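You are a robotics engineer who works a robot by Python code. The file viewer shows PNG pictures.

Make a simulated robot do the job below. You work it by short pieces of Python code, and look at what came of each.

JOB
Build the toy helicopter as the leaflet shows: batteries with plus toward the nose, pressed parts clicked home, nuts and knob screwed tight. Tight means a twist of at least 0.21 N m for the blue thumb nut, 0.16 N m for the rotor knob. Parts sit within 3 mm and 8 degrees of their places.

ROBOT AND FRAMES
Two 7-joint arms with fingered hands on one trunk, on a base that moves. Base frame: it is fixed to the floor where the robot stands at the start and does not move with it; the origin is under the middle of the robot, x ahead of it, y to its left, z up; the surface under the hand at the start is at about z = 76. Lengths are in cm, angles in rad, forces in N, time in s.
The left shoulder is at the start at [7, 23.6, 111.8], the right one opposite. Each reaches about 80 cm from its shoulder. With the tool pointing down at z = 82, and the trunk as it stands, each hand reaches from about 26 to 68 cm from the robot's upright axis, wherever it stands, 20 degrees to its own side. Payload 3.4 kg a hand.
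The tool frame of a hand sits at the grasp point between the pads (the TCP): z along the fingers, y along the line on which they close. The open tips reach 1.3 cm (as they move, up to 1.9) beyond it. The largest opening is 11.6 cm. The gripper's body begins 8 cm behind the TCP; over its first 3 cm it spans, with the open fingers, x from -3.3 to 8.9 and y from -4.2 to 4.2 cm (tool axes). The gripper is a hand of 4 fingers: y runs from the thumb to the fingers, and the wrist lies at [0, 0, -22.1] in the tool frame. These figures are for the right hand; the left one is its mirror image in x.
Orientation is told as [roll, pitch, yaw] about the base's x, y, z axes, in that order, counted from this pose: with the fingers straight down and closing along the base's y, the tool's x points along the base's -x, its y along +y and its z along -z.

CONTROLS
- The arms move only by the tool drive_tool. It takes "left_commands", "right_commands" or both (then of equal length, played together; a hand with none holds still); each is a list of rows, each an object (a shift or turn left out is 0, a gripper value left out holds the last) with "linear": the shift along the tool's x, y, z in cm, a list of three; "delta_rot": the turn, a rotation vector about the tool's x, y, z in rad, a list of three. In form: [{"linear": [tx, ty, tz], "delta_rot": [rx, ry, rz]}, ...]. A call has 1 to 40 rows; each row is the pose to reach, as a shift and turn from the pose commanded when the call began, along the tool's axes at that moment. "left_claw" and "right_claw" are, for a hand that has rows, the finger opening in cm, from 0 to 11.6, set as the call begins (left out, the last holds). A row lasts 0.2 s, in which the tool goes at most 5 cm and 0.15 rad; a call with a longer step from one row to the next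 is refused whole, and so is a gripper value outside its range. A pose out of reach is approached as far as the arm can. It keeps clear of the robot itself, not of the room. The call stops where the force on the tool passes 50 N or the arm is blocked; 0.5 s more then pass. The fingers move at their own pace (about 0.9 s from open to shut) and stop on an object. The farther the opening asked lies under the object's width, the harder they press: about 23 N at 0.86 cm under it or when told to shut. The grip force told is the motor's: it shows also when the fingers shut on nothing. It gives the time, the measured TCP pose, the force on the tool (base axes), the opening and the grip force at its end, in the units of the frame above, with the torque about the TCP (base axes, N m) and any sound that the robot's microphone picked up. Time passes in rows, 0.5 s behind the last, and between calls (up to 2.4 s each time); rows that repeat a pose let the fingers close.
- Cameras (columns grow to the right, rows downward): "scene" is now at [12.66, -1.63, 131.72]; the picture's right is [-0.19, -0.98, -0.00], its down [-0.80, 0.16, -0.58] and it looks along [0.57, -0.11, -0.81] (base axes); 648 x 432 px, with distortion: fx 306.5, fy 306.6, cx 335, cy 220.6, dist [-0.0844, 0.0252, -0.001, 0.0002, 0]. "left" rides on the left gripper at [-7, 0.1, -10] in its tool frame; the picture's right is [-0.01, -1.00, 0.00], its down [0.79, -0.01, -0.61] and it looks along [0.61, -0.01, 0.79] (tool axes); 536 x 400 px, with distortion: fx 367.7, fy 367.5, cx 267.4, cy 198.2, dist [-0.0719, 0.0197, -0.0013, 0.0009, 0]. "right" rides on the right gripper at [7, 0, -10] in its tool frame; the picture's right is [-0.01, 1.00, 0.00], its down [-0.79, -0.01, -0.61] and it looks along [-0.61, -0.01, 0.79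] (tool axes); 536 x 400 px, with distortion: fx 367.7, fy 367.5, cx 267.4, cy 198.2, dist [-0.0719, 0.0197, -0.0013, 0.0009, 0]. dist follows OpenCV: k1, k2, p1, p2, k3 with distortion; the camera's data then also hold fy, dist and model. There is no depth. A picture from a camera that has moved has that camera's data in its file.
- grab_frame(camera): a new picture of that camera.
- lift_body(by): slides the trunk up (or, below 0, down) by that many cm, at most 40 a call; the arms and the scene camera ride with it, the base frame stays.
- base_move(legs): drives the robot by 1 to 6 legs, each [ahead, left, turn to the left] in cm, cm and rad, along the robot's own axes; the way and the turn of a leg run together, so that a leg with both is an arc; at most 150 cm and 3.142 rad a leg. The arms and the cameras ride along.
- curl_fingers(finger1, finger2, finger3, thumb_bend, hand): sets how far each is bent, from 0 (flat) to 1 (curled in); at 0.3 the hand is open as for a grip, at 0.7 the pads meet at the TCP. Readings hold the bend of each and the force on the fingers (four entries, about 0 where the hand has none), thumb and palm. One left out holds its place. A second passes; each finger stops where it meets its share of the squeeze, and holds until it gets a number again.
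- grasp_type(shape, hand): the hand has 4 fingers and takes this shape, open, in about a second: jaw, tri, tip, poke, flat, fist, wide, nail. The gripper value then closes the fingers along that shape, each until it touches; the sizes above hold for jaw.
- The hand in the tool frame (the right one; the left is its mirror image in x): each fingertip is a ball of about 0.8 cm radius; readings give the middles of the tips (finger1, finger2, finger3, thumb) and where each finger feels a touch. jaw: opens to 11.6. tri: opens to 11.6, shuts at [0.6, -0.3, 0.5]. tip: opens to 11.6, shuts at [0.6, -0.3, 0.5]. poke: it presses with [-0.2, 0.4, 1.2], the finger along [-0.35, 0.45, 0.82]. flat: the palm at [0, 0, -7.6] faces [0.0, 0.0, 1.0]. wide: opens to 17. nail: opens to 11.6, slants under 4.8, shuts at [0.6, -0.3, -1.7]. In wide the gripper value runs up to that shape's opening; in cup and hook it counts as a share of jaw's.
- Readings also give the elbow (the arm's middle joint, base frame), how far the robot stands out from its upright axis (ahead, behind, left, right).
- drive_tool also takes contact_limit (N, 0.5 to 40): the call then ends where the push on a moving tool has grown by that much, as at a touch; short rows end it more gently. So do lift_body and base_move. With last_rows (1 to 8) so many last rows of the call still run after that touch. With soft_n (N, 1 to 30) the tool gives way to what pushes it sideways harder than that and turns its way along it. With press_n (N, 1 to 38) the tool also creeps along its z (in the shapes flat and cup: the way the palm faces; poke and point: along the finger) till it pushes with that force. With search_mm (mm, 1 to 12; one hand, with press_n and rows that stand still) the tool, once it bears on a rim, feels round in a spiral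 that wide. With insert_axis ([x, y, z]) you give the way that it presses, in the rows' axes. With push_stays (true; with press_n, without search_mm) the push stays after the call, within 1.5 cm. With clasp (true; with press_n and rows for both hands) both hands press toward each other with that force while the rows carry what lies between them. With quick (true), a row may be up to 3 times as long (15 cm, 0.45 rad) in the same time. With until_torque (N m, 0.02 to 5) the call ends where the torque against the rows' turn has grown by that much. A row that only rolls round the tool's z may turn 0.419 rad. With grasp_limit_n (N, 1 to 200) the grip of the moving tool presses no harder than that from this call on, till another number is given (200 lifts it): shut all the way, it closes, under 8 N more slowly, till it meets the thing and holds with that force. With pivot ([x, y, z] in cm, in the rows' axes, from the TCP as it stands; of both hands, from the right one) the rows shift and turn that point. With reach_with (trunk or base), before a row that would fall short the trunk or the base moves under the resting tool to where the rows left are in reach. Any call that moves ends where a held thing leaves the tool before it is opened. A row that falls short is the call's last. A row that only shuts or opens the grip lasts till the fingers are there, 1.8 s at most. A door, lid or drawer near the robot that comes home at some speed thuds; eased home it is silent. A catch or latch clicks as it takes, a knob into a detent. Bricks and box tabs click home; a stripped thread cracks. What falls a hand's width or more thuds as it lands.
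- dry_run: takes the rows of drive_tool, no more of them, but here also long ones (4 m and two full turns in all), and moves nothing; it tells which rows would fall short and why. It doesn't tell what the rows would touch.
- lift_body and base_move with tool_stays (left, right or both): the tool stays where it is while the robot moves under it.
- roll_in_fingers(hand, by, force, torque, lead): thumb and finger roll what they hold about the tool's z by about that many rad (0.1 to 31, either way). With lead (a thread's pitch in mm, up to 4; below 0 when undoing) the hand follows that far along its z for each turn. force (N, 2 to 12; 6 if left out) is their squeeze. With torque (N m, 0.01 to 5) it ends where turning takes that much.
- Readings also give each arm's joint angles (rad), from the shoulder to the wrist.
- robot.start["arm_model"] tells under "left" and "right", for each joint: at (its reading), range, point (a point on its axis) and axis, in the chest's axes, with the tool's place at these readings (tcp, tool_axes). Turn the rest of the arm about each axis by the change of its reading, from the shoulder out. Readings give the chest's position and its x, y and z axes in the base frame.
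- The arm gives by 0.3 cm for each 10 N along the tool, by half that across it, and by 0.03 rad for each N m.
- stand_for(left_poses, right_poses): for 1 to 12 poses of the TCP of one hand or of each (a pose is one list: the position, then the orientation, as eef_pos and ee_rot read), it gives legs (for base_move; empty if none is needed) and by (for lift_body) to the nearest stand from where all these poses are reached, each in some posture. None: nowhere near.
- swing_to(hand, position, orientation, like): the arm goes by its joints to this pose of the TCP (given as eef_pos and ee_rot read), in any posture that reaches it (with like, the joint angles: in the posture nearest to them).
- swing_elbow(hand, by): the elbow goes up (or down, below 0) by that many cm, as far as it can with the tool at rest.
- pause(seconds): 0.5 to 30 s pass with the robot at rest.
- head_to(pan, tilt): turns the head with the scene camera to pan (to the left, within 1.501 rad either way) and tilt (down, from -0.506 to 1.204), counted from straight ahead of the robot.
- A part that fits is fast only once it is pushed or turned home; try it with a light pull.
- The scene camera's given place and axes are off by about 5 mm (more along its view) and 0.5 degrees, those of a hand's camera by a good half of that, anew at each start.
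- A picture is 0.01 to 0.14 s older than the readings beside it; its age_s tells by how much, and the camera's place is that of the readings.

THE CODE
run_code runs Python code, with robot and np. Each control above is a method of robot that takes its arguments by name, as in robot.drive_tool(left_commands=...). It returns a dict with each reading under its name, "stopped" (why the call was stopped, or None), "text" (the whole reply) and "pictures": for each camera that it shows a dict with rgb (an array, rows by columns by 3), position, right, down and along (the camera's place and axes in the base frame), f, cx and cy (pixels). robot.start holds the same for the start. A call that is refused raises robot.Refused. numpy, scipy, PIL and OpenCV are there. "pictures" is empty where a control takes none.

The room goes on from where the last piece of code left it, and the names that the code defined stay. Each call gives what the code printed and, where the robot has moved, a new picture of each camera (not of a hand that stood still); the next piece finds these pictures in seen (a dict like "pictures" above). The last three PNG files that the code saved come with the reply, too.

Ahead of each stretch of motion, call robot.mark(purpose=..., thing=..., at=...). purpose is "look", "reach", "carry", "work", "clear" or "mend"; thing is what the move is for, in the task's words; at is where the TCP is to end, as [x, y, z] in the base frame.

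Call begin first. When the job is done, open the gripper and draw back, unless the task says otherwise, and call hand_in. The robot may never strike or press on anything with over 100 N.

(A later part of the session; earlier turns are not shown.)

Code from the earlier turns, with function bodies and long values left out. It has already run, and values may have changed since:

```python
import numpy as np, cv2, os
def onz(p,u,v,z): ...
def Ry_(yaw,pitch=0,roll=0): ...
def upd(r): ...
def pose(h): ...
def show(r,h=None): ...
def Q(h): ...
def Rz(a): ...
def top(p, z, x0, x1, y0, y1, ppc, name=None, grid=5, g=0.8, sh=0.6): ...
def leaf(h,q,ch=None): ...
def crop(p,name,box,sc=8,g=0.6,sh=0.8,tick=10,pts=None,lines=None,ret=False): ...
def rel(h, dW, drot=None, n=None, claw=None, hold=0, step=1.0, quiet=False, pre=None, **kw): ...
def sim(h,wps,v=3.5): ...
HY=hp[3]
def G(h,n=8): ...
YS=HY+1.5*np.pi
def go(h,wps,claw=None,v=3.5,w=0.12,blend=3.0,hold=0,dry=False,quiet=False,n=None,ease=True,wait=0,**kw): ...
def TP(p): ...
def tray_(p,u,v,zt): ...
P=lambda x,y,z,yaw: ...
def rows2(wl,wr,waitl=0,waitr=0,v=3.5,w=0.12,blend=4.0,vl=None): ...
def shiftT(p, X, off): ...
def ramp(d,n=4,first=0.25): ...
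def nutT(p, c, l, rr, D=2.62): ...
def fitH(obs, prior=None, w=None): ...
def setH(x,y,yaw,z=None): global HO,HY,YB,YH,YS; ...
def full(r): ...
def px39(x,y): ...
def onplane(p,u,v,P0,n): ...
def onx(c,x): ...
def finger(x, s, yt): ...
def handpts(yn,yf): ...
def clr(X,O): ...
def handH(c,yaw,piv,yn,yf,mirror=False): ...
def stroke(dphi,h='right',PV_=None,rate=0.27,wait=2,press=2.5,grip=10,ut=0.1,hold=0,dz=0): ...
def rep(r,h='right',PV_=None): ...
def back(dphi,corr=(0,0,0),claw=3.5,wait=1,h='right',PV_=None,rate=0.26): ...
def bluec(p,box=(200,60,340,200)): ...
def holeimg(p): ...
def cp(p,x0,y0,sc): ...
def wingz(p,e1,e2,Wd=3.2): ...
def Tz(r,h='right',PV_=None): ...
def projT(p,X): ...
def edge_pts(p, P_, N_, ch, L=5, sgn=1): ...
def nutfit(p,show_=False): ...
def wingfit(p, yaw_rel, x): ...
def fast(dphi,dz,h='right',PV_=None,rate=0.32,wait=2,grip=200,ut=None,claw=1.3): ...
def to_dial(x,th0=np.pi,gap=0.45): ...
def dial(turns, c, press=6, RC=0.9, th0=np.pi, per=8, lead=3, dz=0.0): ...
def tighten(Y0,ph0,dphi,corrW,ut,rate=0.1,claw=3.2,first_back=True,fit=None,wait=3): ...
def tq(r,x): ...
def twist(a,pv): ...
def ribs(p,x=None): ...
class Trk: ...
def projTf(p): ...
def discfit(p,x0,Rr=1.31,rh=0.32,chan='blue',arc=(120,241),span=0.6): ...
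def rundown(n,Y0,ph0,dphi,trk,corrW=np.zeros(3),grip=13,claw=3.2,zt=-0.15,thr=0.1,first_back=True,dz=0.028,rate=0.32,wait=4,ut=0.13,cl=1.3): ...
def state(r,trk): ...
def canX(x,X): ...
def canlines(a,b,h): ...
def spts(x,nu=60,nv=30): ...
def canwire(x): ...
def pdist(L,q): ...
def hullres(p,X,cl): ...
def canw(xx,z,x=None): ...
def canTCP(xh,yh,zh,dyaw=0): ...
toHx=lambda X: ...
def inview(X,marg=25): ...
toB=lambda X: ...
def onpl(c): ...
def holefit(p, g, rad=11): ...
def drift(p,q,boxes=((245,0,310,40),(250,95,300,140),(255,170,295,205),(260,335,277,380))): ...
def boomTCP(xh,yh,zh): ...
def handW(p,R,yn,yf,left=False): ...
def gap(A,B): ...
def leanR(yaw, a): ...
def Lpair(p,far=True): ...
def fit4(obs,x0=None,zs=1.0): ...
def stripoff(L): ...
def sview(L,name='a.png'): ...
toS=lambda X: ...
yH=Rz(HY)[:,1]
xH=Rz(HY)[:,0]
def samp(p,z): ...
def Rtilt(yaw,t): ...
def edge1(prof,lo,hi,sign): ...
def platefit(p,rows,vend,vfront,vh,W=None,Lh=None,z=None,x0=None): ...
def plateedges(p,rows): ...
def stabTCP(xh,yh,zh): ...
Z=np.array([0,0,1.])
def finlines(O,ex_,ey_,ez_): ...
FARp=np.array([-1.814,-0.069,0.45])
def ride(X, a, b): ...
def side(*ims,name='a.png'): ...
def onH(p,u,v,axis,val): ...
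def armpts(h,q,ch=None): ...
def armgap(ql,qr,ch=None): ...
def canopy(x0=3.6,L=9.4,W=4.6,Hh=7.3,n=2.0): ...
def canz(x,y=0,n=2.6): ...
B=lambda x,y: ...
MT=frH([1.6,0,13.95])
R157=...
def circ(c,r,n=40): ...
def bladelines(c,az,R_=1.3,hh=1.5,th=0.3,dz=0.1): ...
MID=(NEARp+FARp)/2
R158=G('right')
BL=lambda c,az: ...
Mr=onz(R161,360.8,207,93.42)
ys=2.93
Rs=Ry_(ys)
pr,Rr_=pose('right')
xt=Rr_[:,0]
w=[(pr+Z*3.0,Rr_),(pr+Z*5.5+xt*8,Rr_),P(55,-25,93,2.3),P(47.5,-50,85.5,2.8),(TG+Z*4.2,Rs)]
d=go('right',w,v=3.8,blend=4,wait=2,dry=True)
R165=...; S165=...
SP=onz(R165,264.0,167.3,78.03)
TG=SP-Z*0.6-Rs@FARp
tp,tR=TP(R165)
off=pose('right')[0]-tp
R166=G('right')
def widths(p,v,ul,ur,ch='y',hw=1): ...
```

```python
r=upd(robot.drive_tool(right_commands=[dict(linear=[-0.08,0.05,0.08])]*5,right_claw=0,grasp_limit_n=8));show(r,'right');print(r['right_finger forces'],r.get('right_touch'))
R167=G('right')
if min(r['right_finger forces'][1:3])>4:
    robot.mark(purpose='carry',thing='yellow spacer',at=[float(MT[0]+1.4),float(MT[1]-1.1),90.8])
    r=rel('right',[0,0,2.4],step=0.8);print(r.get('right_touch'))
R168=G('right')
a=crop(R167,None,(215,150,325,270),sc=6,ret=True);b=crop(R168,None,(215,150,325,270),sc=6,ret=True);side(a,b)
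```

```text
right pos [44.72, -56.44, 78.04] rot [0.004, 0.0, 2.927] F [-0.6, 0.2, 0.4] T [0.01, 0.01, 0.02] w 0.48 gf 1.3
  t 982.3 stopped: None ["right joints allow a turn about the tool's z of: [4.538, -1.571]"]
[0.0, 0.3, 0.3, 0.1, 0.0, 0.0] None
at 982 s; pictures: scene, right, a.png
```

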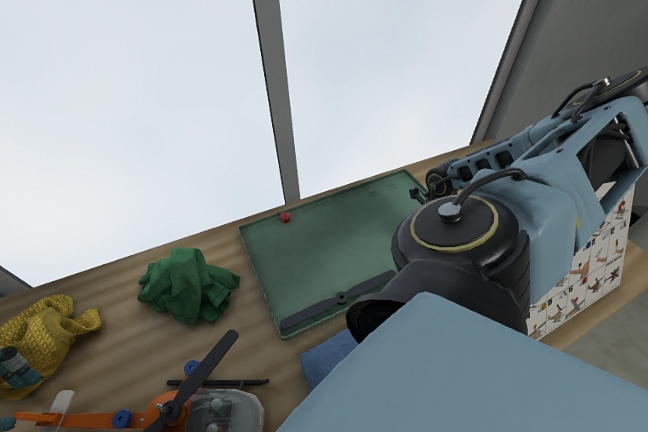

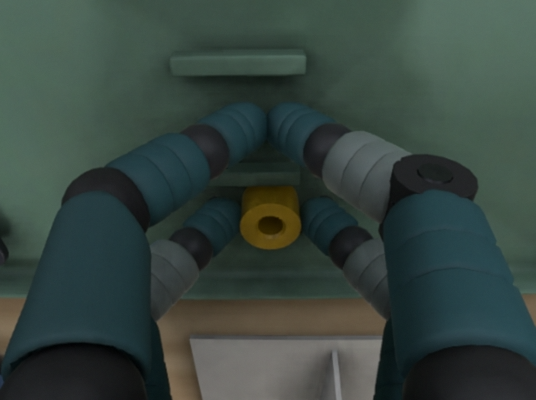

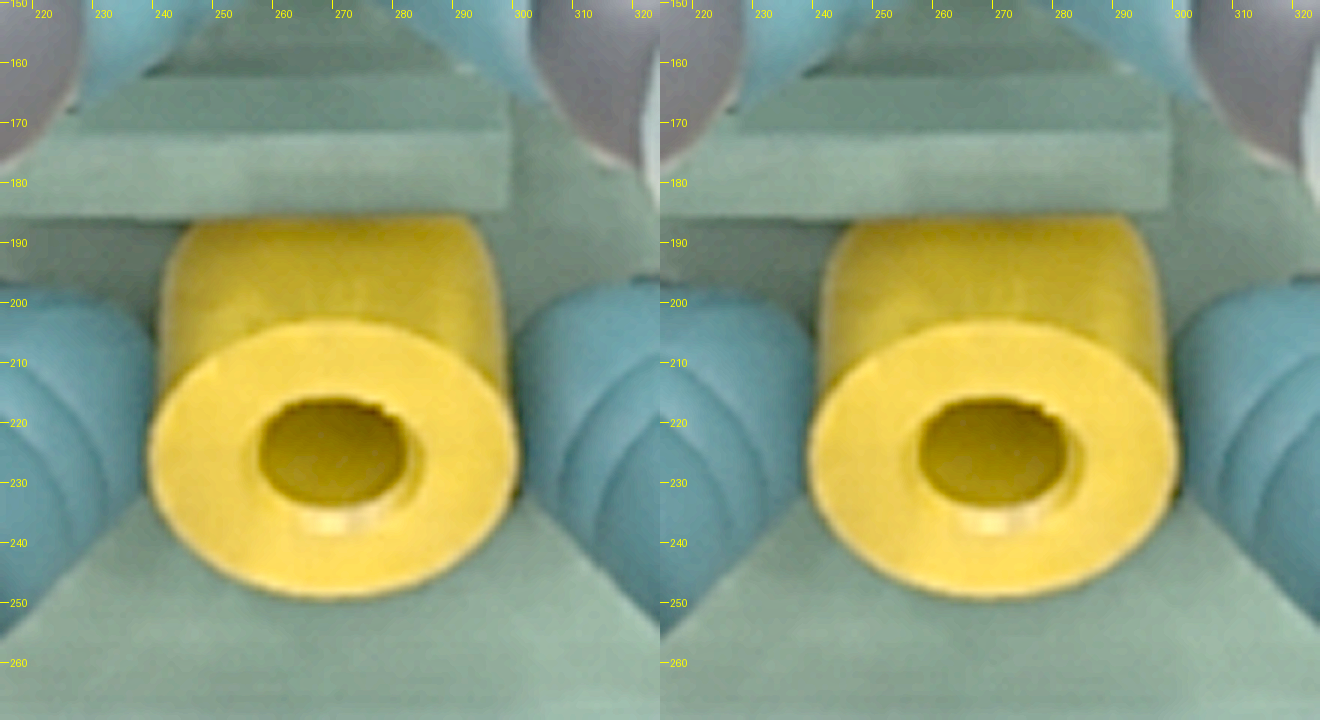

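```python
r=upd(robot.drive_tool(right_commands=[dict(linear=[0,0,0])]*2));show(r,'right');print(r['right_finger forces'],r.get('right_touch'))
R167=G('right')
if min(r['right_finger forces'][1:3])>4:
    robot.mark(purpose='carry',thing='yellow spacer',at=[float(MT[0]+1.4),float(MT[1]-1.1),90.8])
    r=rel('right',[0,0,2.4],step=0.8);print(r.get('right_touch'))
R168=G('right')
a=crop(R167,None,(215,150,325,270),sc=6,ret=True);b=crop(R168,None,(215,150,325,270),sc=6,ret=True);side(a,b)
```

```text
right pos [44.72, -56.44, 78.04] rot [0.004, 0.0, 2.927] F [-0.3, 0.0, 0.2] T [0.02, 0.02, 0.04] w 0.44 gf 7.9
  t 983.0 stopped: None ["right joints allow a turn about the tool's z of: [4.538, -1.571]"]
[0.0, 6.9, 6.9, 0.0, 0.0, 0.0] [None, [-1.86, 0.98, 0.51], [-1.77, -1.06, 0.46], None]
right pos [44.73, -56.38, 80.4] rot [0.004, 0.0, 2.927] F [-0.1, -0.3, -0.3] T [0.02, -0.02, -0.01] w 0.44 gf 8.2
  t 984.1 stopped: None ["right joints allow a turn about the tool's z of: [4.538, -1.571]"]
  tips [[1.91, 0.4, 0.41], [-1.88, 1.5, 0.45], [-1.94, -1.65, 0.38], [1.91, -0.69, 0.39]] ff [0.0, 6.9, 7.0, 0.1, 0.1, 0.0]
[None, [-1.92, 0.99, 0.48], [-1.81, -1.08, 0.42], None]
at 984 s; pictures: scene, right, a.png
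```

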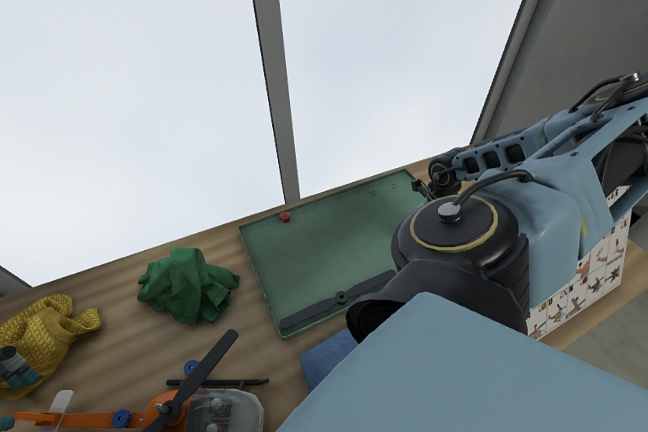

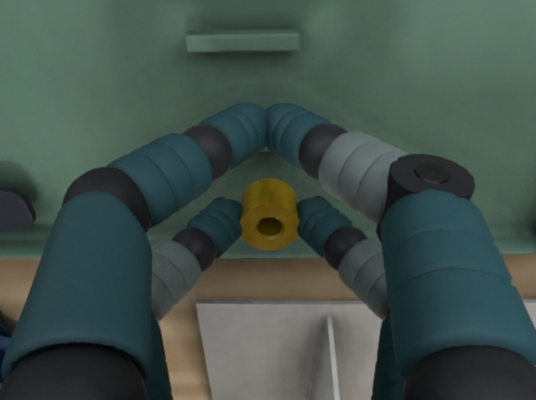

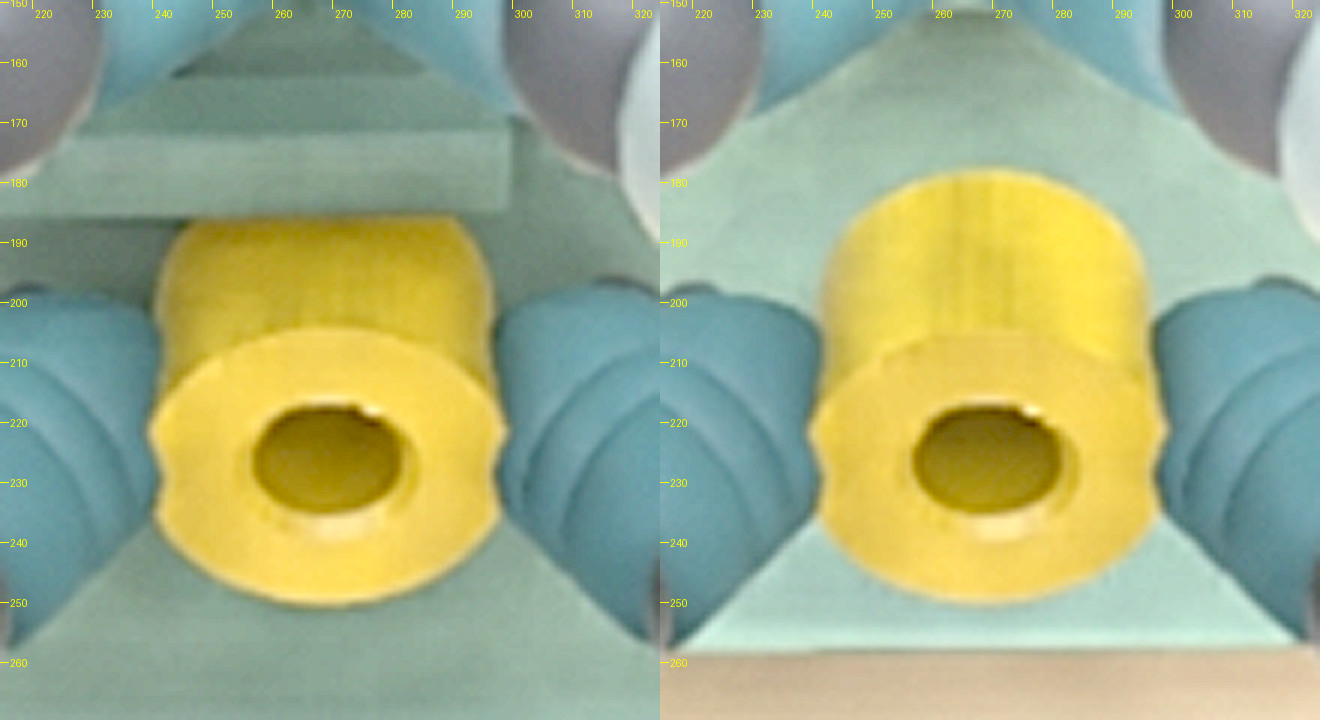

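```python
SP_T=tray_(R168,269.2,227.6,-0.08);print(SP_T)
RS_=Ry_(YS);hv=Mr-RS_@np.array([SP_T[0]+0.1,SP_T[1],3.5]);print(hv)
w=[P(48,-50,87,2.85),P(55,-24,95,2.65),P(50,-4,97.2,2.5),(hv,RS_)]
sim('right',w)
d=go('right',w,v=2.7,w=0.1,blend=8,dry=True)
if d['text'].startswith('every row'):
    r=go('right',w,v=2.7,w=0.1,blend=8);print(r['right_finger forces'],r['right_elbow'],Q('right'))
    R169=G('right');L169=G('left')
    a=crop(R169,None,(215,135,325,265),sc=6,pts=[Mr],ret=True);b=crop(L169,None,(215,230,325,340),sc=7,pts=[Mr],ret=True);side(a,b)
```

```text
[-1.821 -0.101 -0.08 ]
[45.591  3.939 96.92 ]
  maxerr 0.0 minmargin 0.17 leaf 12.3 min elbow z 113.1 end [ 1.287  0.454 -1.333  2.064 -1.746  1.786  1.001] [ 53.183 -24.973 113.09 ]
27 every row is in reach
right fingertips at the last pose, as now bent (base frame): [[46.6, 2.4, 96.8], [42.9, 3.8, 96.7], [44.7, 6.3, 96.8], [47.2, 3.3, 96.8]]
right pos [45.46, 3.84, 97.12] rot [-0.001, 0.0, 2.5] F [0.2, 0.7, -0.5] T [-0.02, 0.0, 0.02] w 0.47 gf 8.0
  t 990.6 stopped: None ["right joints allow a turn about the tool's z of: [1.92, -4.014]"]
[0.0, 6.9, 6.7, 0.1, 0.0, 0.1] [53.52, -25.41, 114.63] [ 1.365  0.471 -1.388  2.087 -1.693  1.737  1.021]
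at 991 s; pictures: scene, right, a.png
```

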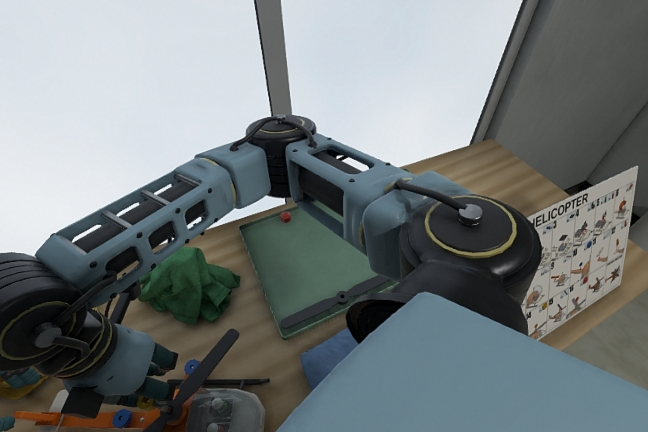

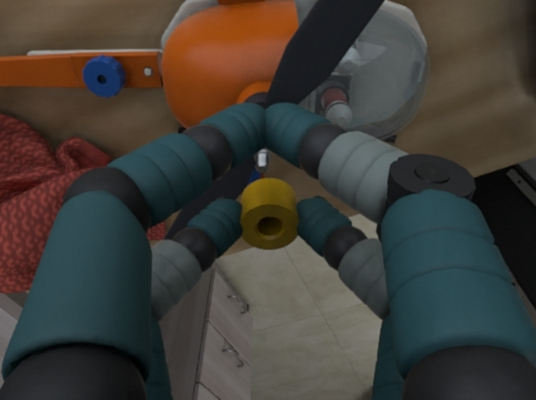

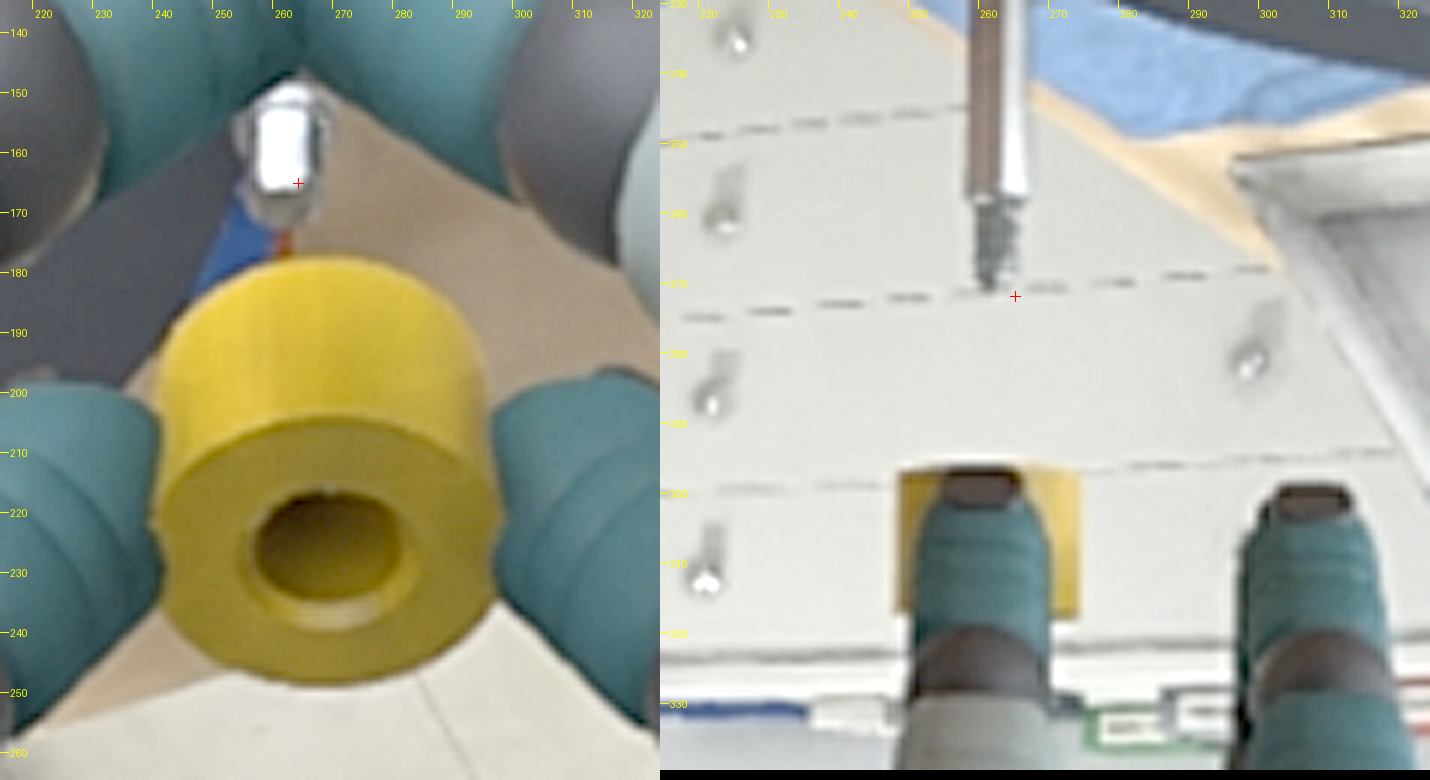

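```python
tp,tR=TP(R169);M2=onz(R169,261.6,168.3,93.42);SP_T=tray_(R169,268.9,227.2,-0.08);sb=tp+tR@(SP_T+[0,0,1.6]);print('right cam: mast-spacer in H',(M2-sb)@Rz(HY))
mL=onH(L169,262.8,270,0,1.6);sL=onH(L169,261.4,297,0,1.85);print('left cam',mL-sL)
dx=((M2-sb)@Rz(HY))[0];dy=0.75*(mL-sL)[1]+0.25*((M2-sb)@Rz(HY))[1];c=xH*dx+yH*dy;print(dx,dy)
p0,R0=pose('right')
r=go('right',[(p0+c-Z*0.9,R0),(p0+c-Z*3.6,R0)],v=0.45,blend=0.3,contact_limit=4)
R170=G('right');L170=G('left')
a=crop(R170,None,(215,155,325,275),sc=6,ret=True);b=crop(L170,None,(215,200,325,310),sc=7,ret=True);side(a,b)
```

```text
right cam: mast-spacer in H [-0.307  0.099 -2.204]
left cam [-0.25   0.095 -2.199]
-0.30733805267443665 0.09573894202926068
right pos [45.52, 4.03, 93.6] rot [-0.001, 0.0, 2.5] F [0.6, -0.1, 0.1] T [0.0, 0.02, 0.01] w 0.47 gf 7.7
  t 993.0 stopped: None ["right joints allow a turn about the tool's z of: [2.094, -4.014]"]
at 993 s; pictures: scene, right, a.png
```

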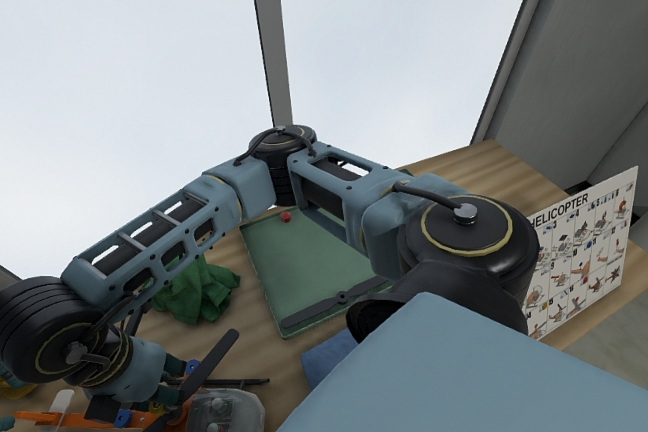

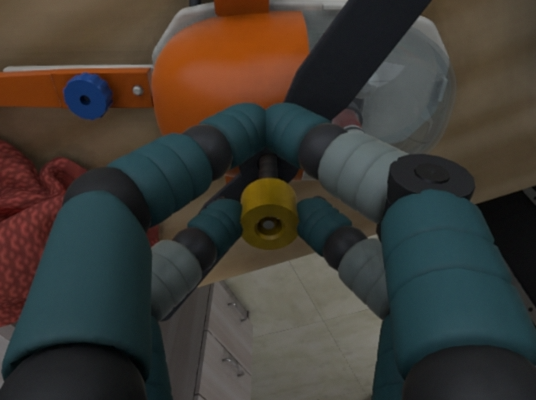

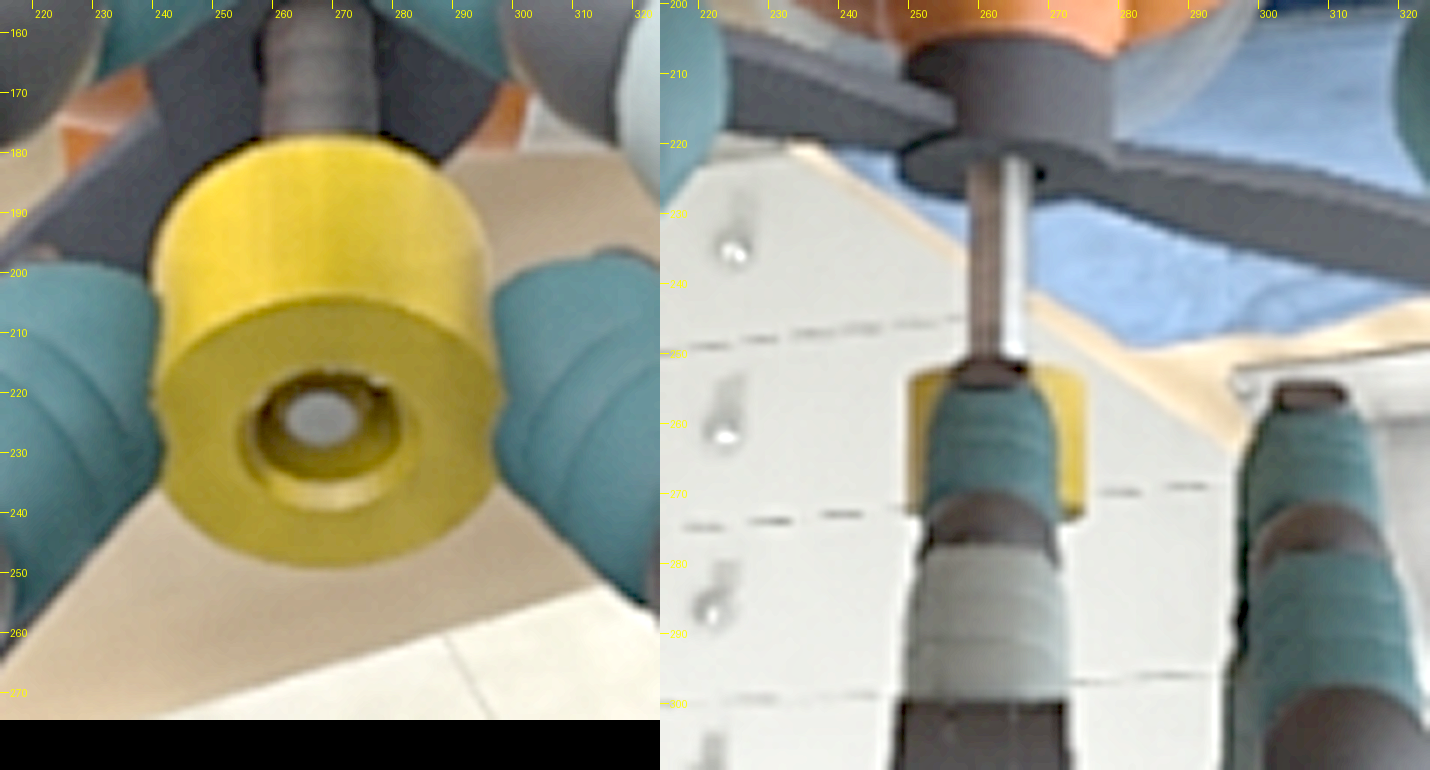

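```python
r=rel('right',[0,0,-2.85],n=6,contact_limit=4.5)
R171=G('right');L171=G('left')
a=crop(R171,None,(205,155,335,295),sc=5,ret=True);b=crop(L171,None,(215,190,325,300),sc=7,ret=True);side(a,b)
top(S165,77.83,40,54,-46,-14,36,'b.png',grid=2)
```

```text
right pos [45.67, 3.97, 90.75] rot [-0.001, -0.001, 2.499] F [-0.1, 0.0, 2.4] T [0.02, 0.02, 0.01] w 0.46 gf 7.8
  t 994.6 stopped: None ["right joints allow a turn about the tool's z of: [2.094, -4.014]"]
  tips [[1.9, 0.29, 0.43], [-1.91, 1.32, 0.42], [-1.9, -1.47, 0.37], [1.93, -0.5, 0.4]] ff [0.1, 6.3, 6.6, 0.0, 0.0, 0.0]
at 995 s; pictures: scene, right, a.png, b.png
```

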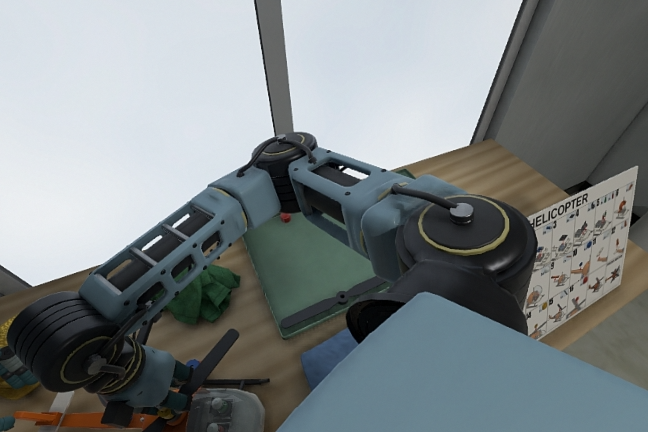

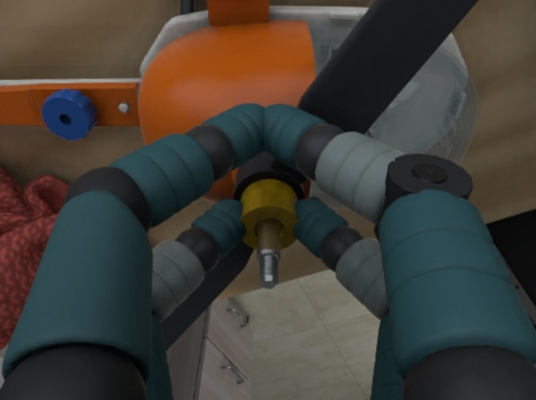

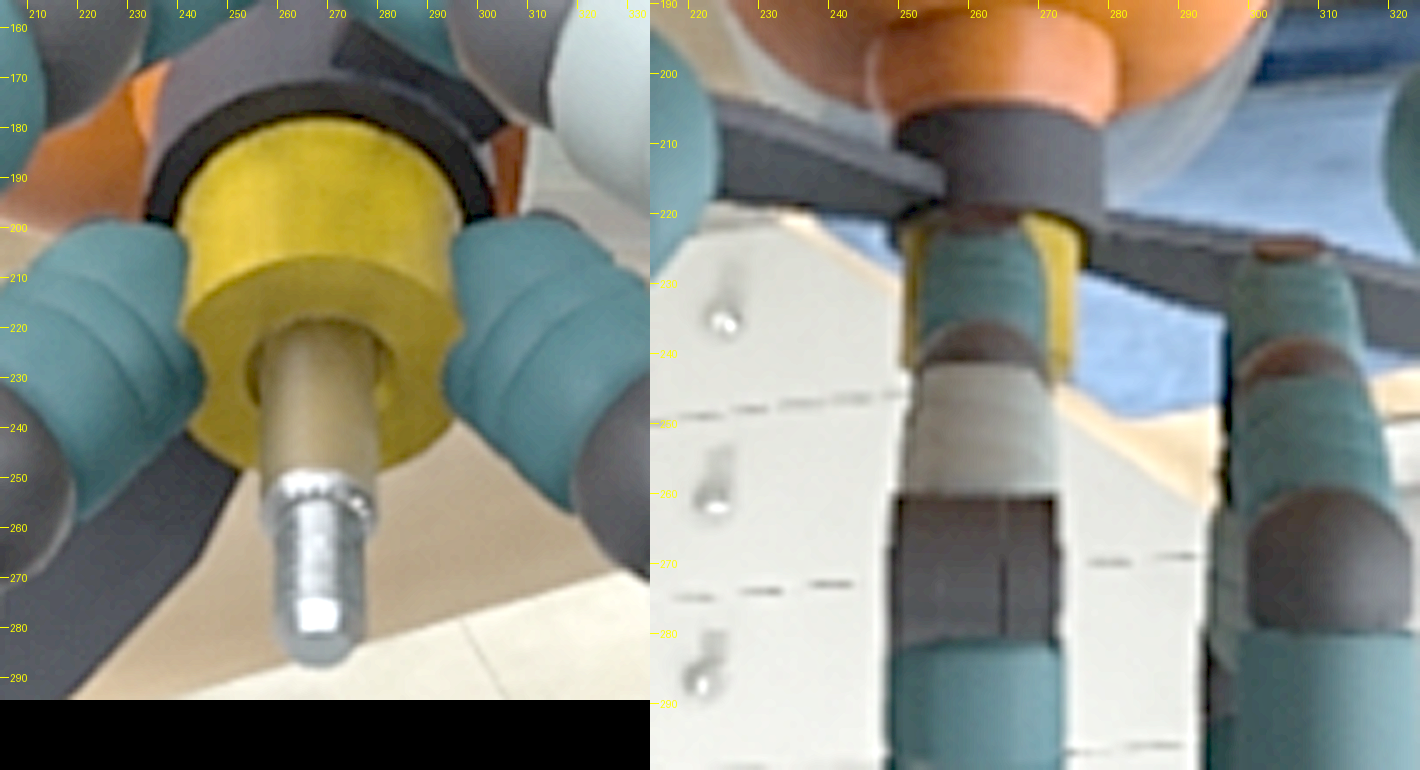

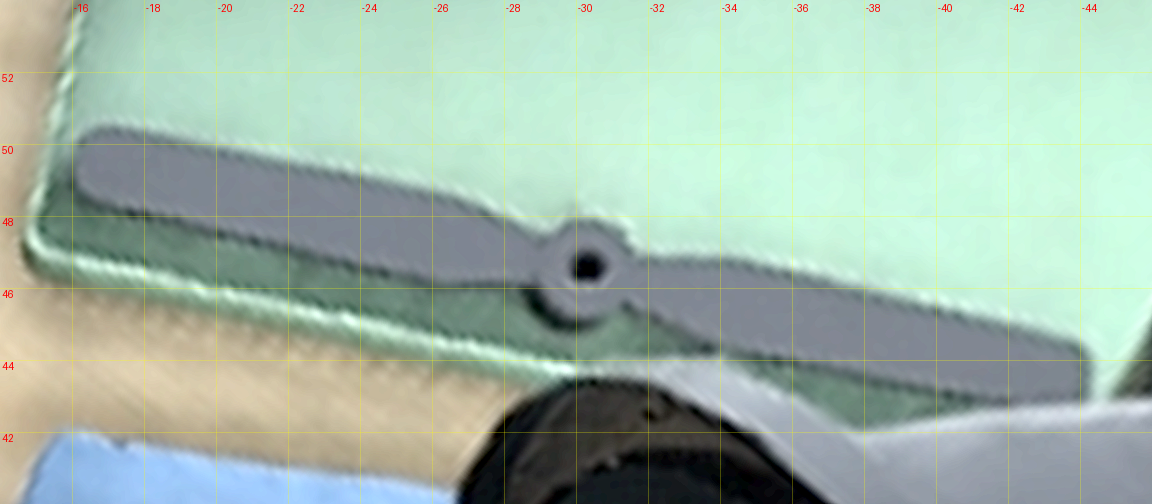

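```python
H1=np.array([47.3,-30.6,77.83]);az1=1.355
pr,Rr_=pose('right');xt=Rr_[:,0]
w=[(pr+Z*2.5,Rr_),(pr+Z*4.5+xt*8,Ry_(2.35)),P(55,-19,90,1.7),P(H1[0]+0.1,H1[1],81.6,az1)]
sim('right',w)
d=go('right',w,v=3.6,blend=4,wait=3,dry=True)
if d['text'].startswith('every row'):
    robot.mark(purpose='reach',thing='upper rotor blade',at=[float(H1[0]),float(H1[1]),77.9])
    r=go('right',w,v=3.6,blend=4,wait=3,claw=3.0);print(r['right_elbow'],Q('right'))
    R172=G('right');L172=G('left')
    crop(R172,'a.png',(188,50,368,250),sc=5,lines=BL(H1,az1));crop(L172,'b.png',(160,170,380,300),sc=5)
```

```text
maxerr 0.0 minmargin 0.13 leaf 15.7 min elbow z 112.8 end [ 0.908  1.798 -1.634  2.381 -2.034  0.99   1.297] [ 33.524 -51.162 121.474]
18 every row is in reach
right fingertips at the last pose, as now bent (base frame): [[46.6, -32.3, 81.1], [46.3, -28.3, 81.1], [49.1, -29.0, 81.1], [47.4, -32.5, 81.1]]
right pos [47.29, -30.53, 81.35] rot [0.004, -0.008, 1.353] F [-0.4, -0.3, -0.2] T [0.0, 0.0, -0.01] w 3.0 gf 0.1
  t 999.8 stopped: None ["right joints allow a turn about the tool's z of: [1.745, -4.363]"]
[33.4, -51.6, 121.03] [ 0.949  1.796 -1.689  2.384 -2.054  0.984  1.307]
at 1000 s; pictures: scene, right, a.png, b.png
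```

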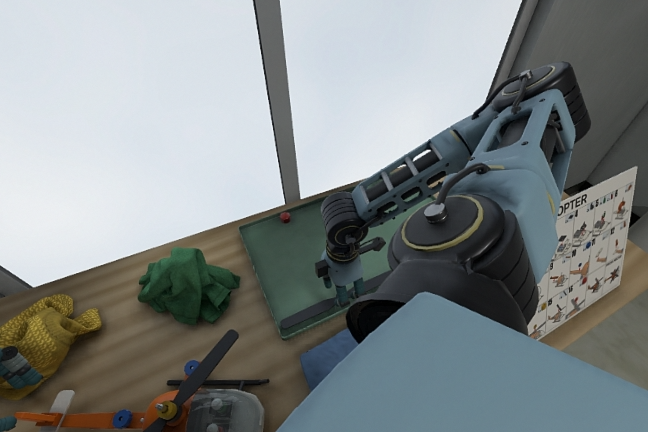

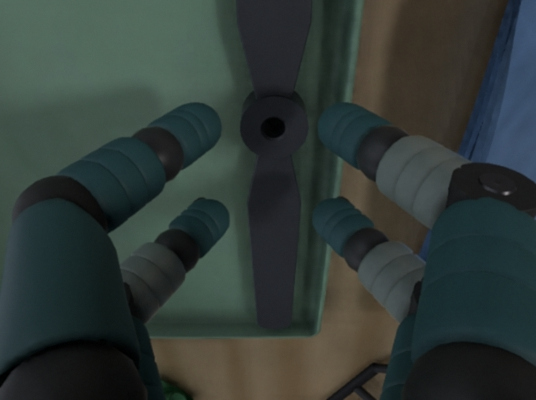

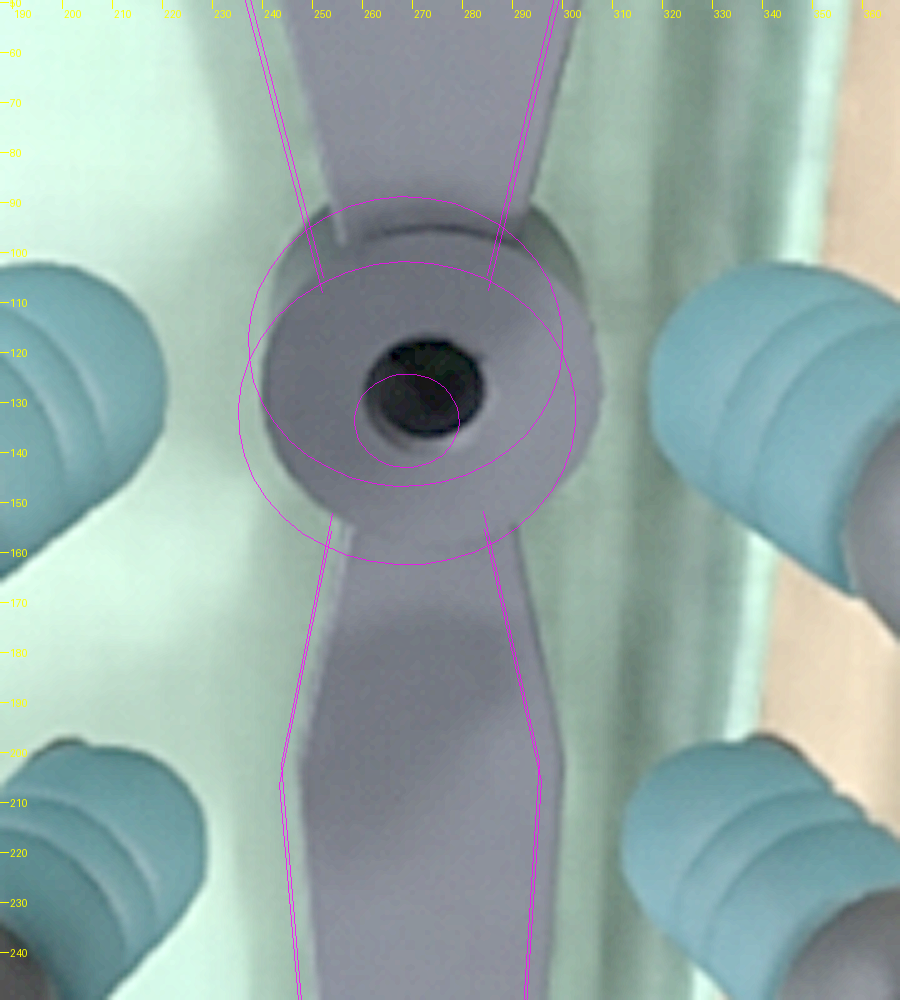

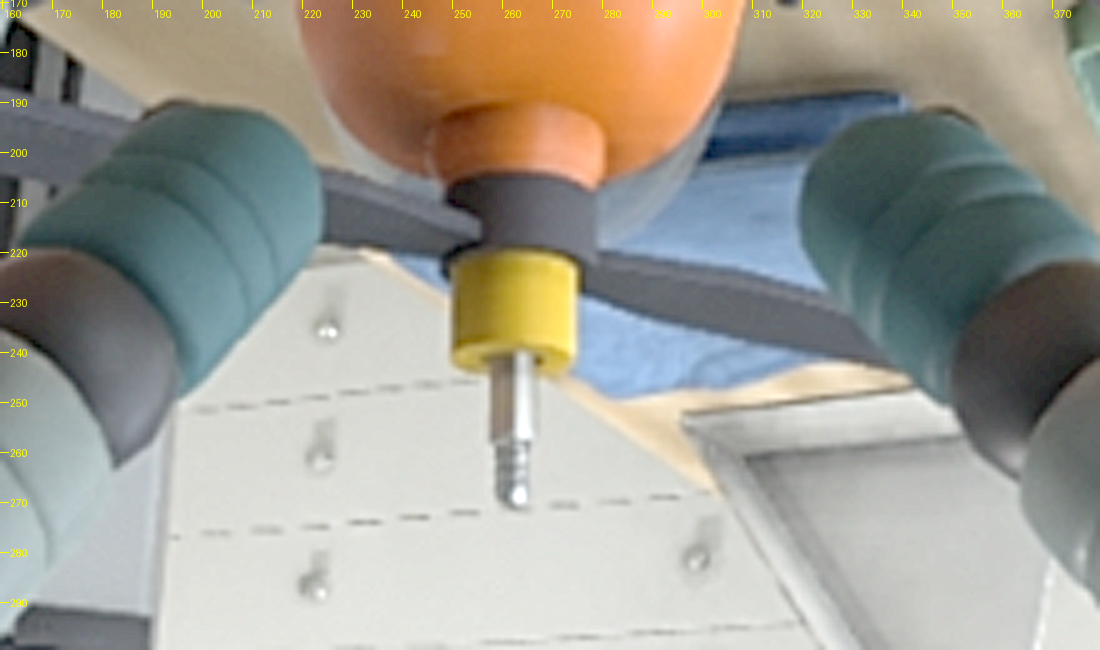

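```python
for z in (77.7,77.83,77.95):print(z,np.linalg.norm(onz(R172,239.8,127,z)-onz(R172,308,127,z)))
H1=onz(R172,273.7,127.3,77.83);tip=onz(R172,275,328,77.73);tn=onz(R172,274.3,10,77.73);d=tip-tn;az1=float(np.arctan2(d[1],d[0]));print(H1,az1,np.linalg.norm(tip-H1))
for u,v in ((353,90),(344,90),(340,90),(339.5,190),(333,190),(328,190)):print(u,v,(Rz(-az1)@(onz(R172,u,v,77.65)-H1)).round(2))
crop(R172,'a.png',(290,20,380,120),sc=9,g=0.5)
```

```text
77.7 2.8021284650975593
77.83 2.775570568080223
77.95 2.751055586218062
[ 47.047 -30.849  77.83 ] 1.3570244214702039 14.462696953412502
353 90 [-1.47  3.09 -0.18]
344 90 [-1.47  2.74 -0.18]
340 90 [-1.47  2.58 -0.18]
339.5 190 [ 3.36  3.06 -0.18]
333 190 [ 3.35  2.76 -0.18]
328 190 [ 3.35  2.52 -0.18]
at 1000 s; pictures: a.png
```

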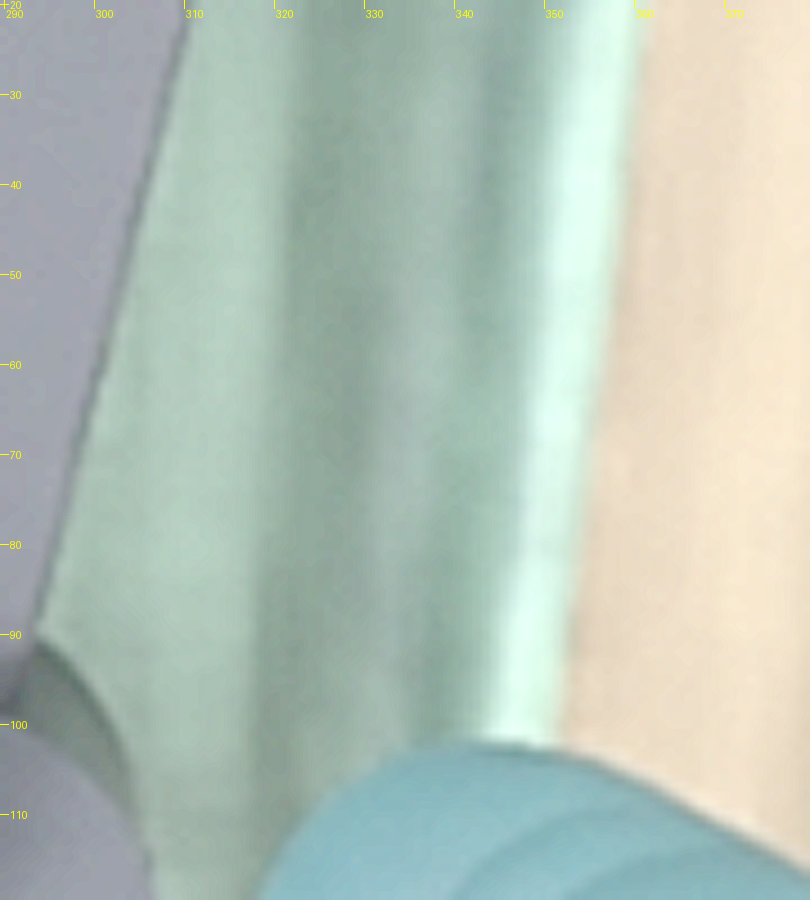

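```python
Rg=Ry_(az1);TG=H1-Z*0.36-Rg@(MID+[0,0.13,0])
tp,tR=TP(R172);off=pose('right')[0]-tp;print(TG,off)
r=go('right',[(TG+off+Z*1.6,Rg),(TG+off,Rg)],claw=2.2,v=0.5,blend=0.5,contact_limit=4);print(r['right_finger forces'],r.get('right_touch'))
R173=G('right');print(TP(R173),TG)
crop(R173,'a.png',(188,90,368,250),sc=6,lines=BL(H1,az1))
```

```text
[ 47.128 -30.814  77.92 ] [ 0.043  0.02  -0.062]
right pos [47.18, -30.82, 77.96] rot [-0.002, 0.005, 1.359] F [0.6, 0.0, 1.0] T [-0.01, 0.0, 0.01] w 2.17 gf 0.1
  t 1002.2 stopped: None ["right joints allow a turn about the tool's z of: [1.571, -4.363]"]
[0.7, 0.9, 0.0, 0.0, 0.0, 0.1] [[1.94, 2.88, 0.14], [-1.87, 2.82, 0.19], None, None]
(array([ 47.213, -30.762,  77.941]), array([[-0.209, -0.978,  0.   ],
       [-0.978,  0.209, -0.007],
       [ 0.007, -0.002, -1.   ]])) [ 47.128 -30.814  77.92 ]
at 1002 s; pictures: scene, right, a.png
```

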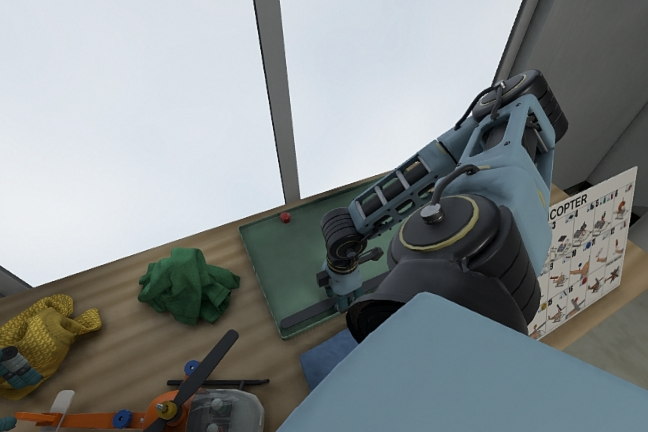

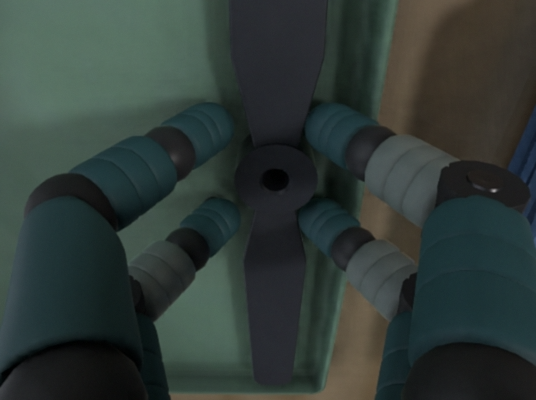

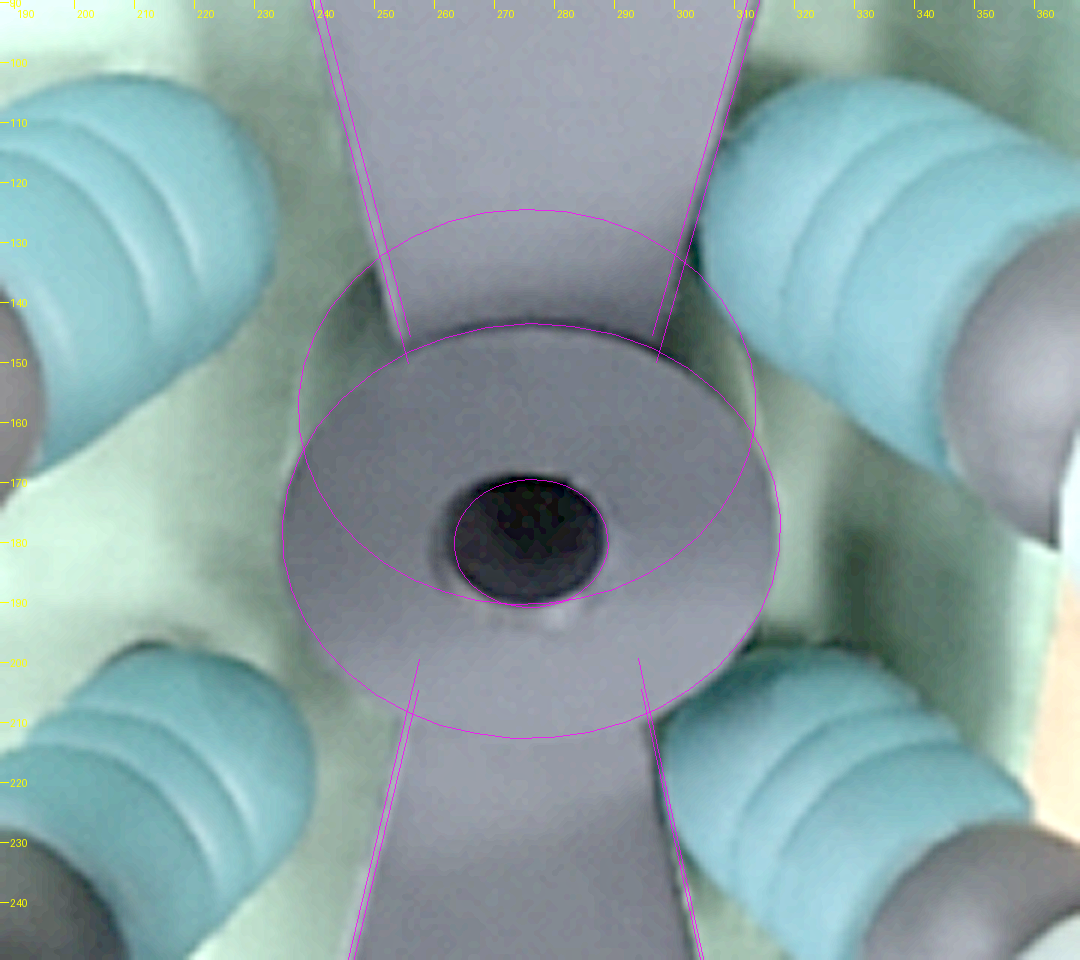

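```python
r=upd(robot.drive_tool(right_commands=[dict(linear=[0,0,0])]*3,right_claw=0,grasp_limit_n=12));show(r,'right');print(r['right_finger forces'],r.get('right_touch'),r['right_fingertips'])
R174=G('right');ff=r['right_finger forces']
if min(ff[0],ff[1],ff[2],ff[4])>6:
    robot.mark(purpose='carry',thing='upper rotor blade',at=[float(Mr[0]),float(Mr[1]),92.3])
    r=rel('right',[0.6,-0.13,2.4],step=0.8);print(r.get('right_touch'))
R175=G('right')
a=crop(R174,None,(208,90,328,250),sc=5,ret=True);b=crop(R175,None,(208,90,328,250),sc=5,ret=True);side(a,b)
```

```text
right pos [47.13, -30.8, 77.92] rot [-0.002, 0.005, 1.359] F [0.4, 0.3, 0.3] T [0.01, 0.0, 0.03] w 1.48 gf 11.8
  t 1003.3 stopped: None ["right joints allow a turn about the tool's z of: [1.571, -4.363]"]
[10.7, 10.6, 10.5, 0.1, 10.7, 0.0] [[2.08, 0.88, 0.37], [-1.97, 0.87, 0.4], [-2.05, -0.82, 0.44], [1.96, -0.86, 0.42]] [[1.88, 1.55, 0.45], [-1.88, 1.52, 0.43], [-1.86, -1.3, 0.39], [1.87, -1.33, 0.39]]
right pos [47.81, -30.96, 80.37] rot [-0.003, 0.005, 1.359] F [-0.7, 0.4, -0.2] T [0.05, -0.02, 0.0] w 1.48 gf 12.5
  t 1004.5 stopped: None ["right joints allow a turn about the tool's z of: [1.745, -4.363]"]
  tips [[1.88, 1.55, 0.45], [-1.88, 1.52, 0.43], [-1.86, -1.3, 0.39], [1.87, -1.33, 0.39]] ff [10.6, 10.6, 10.5, 0.0, 10.7, 0.1]
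[[1.98, 0.97, 0.36], [-1.96, 1.0, 0.44], [-2.07, -0.79, 0.45], [2.03, -0.72, 0.34]]
at 1005 s; pictures: scene, right, a.png
```

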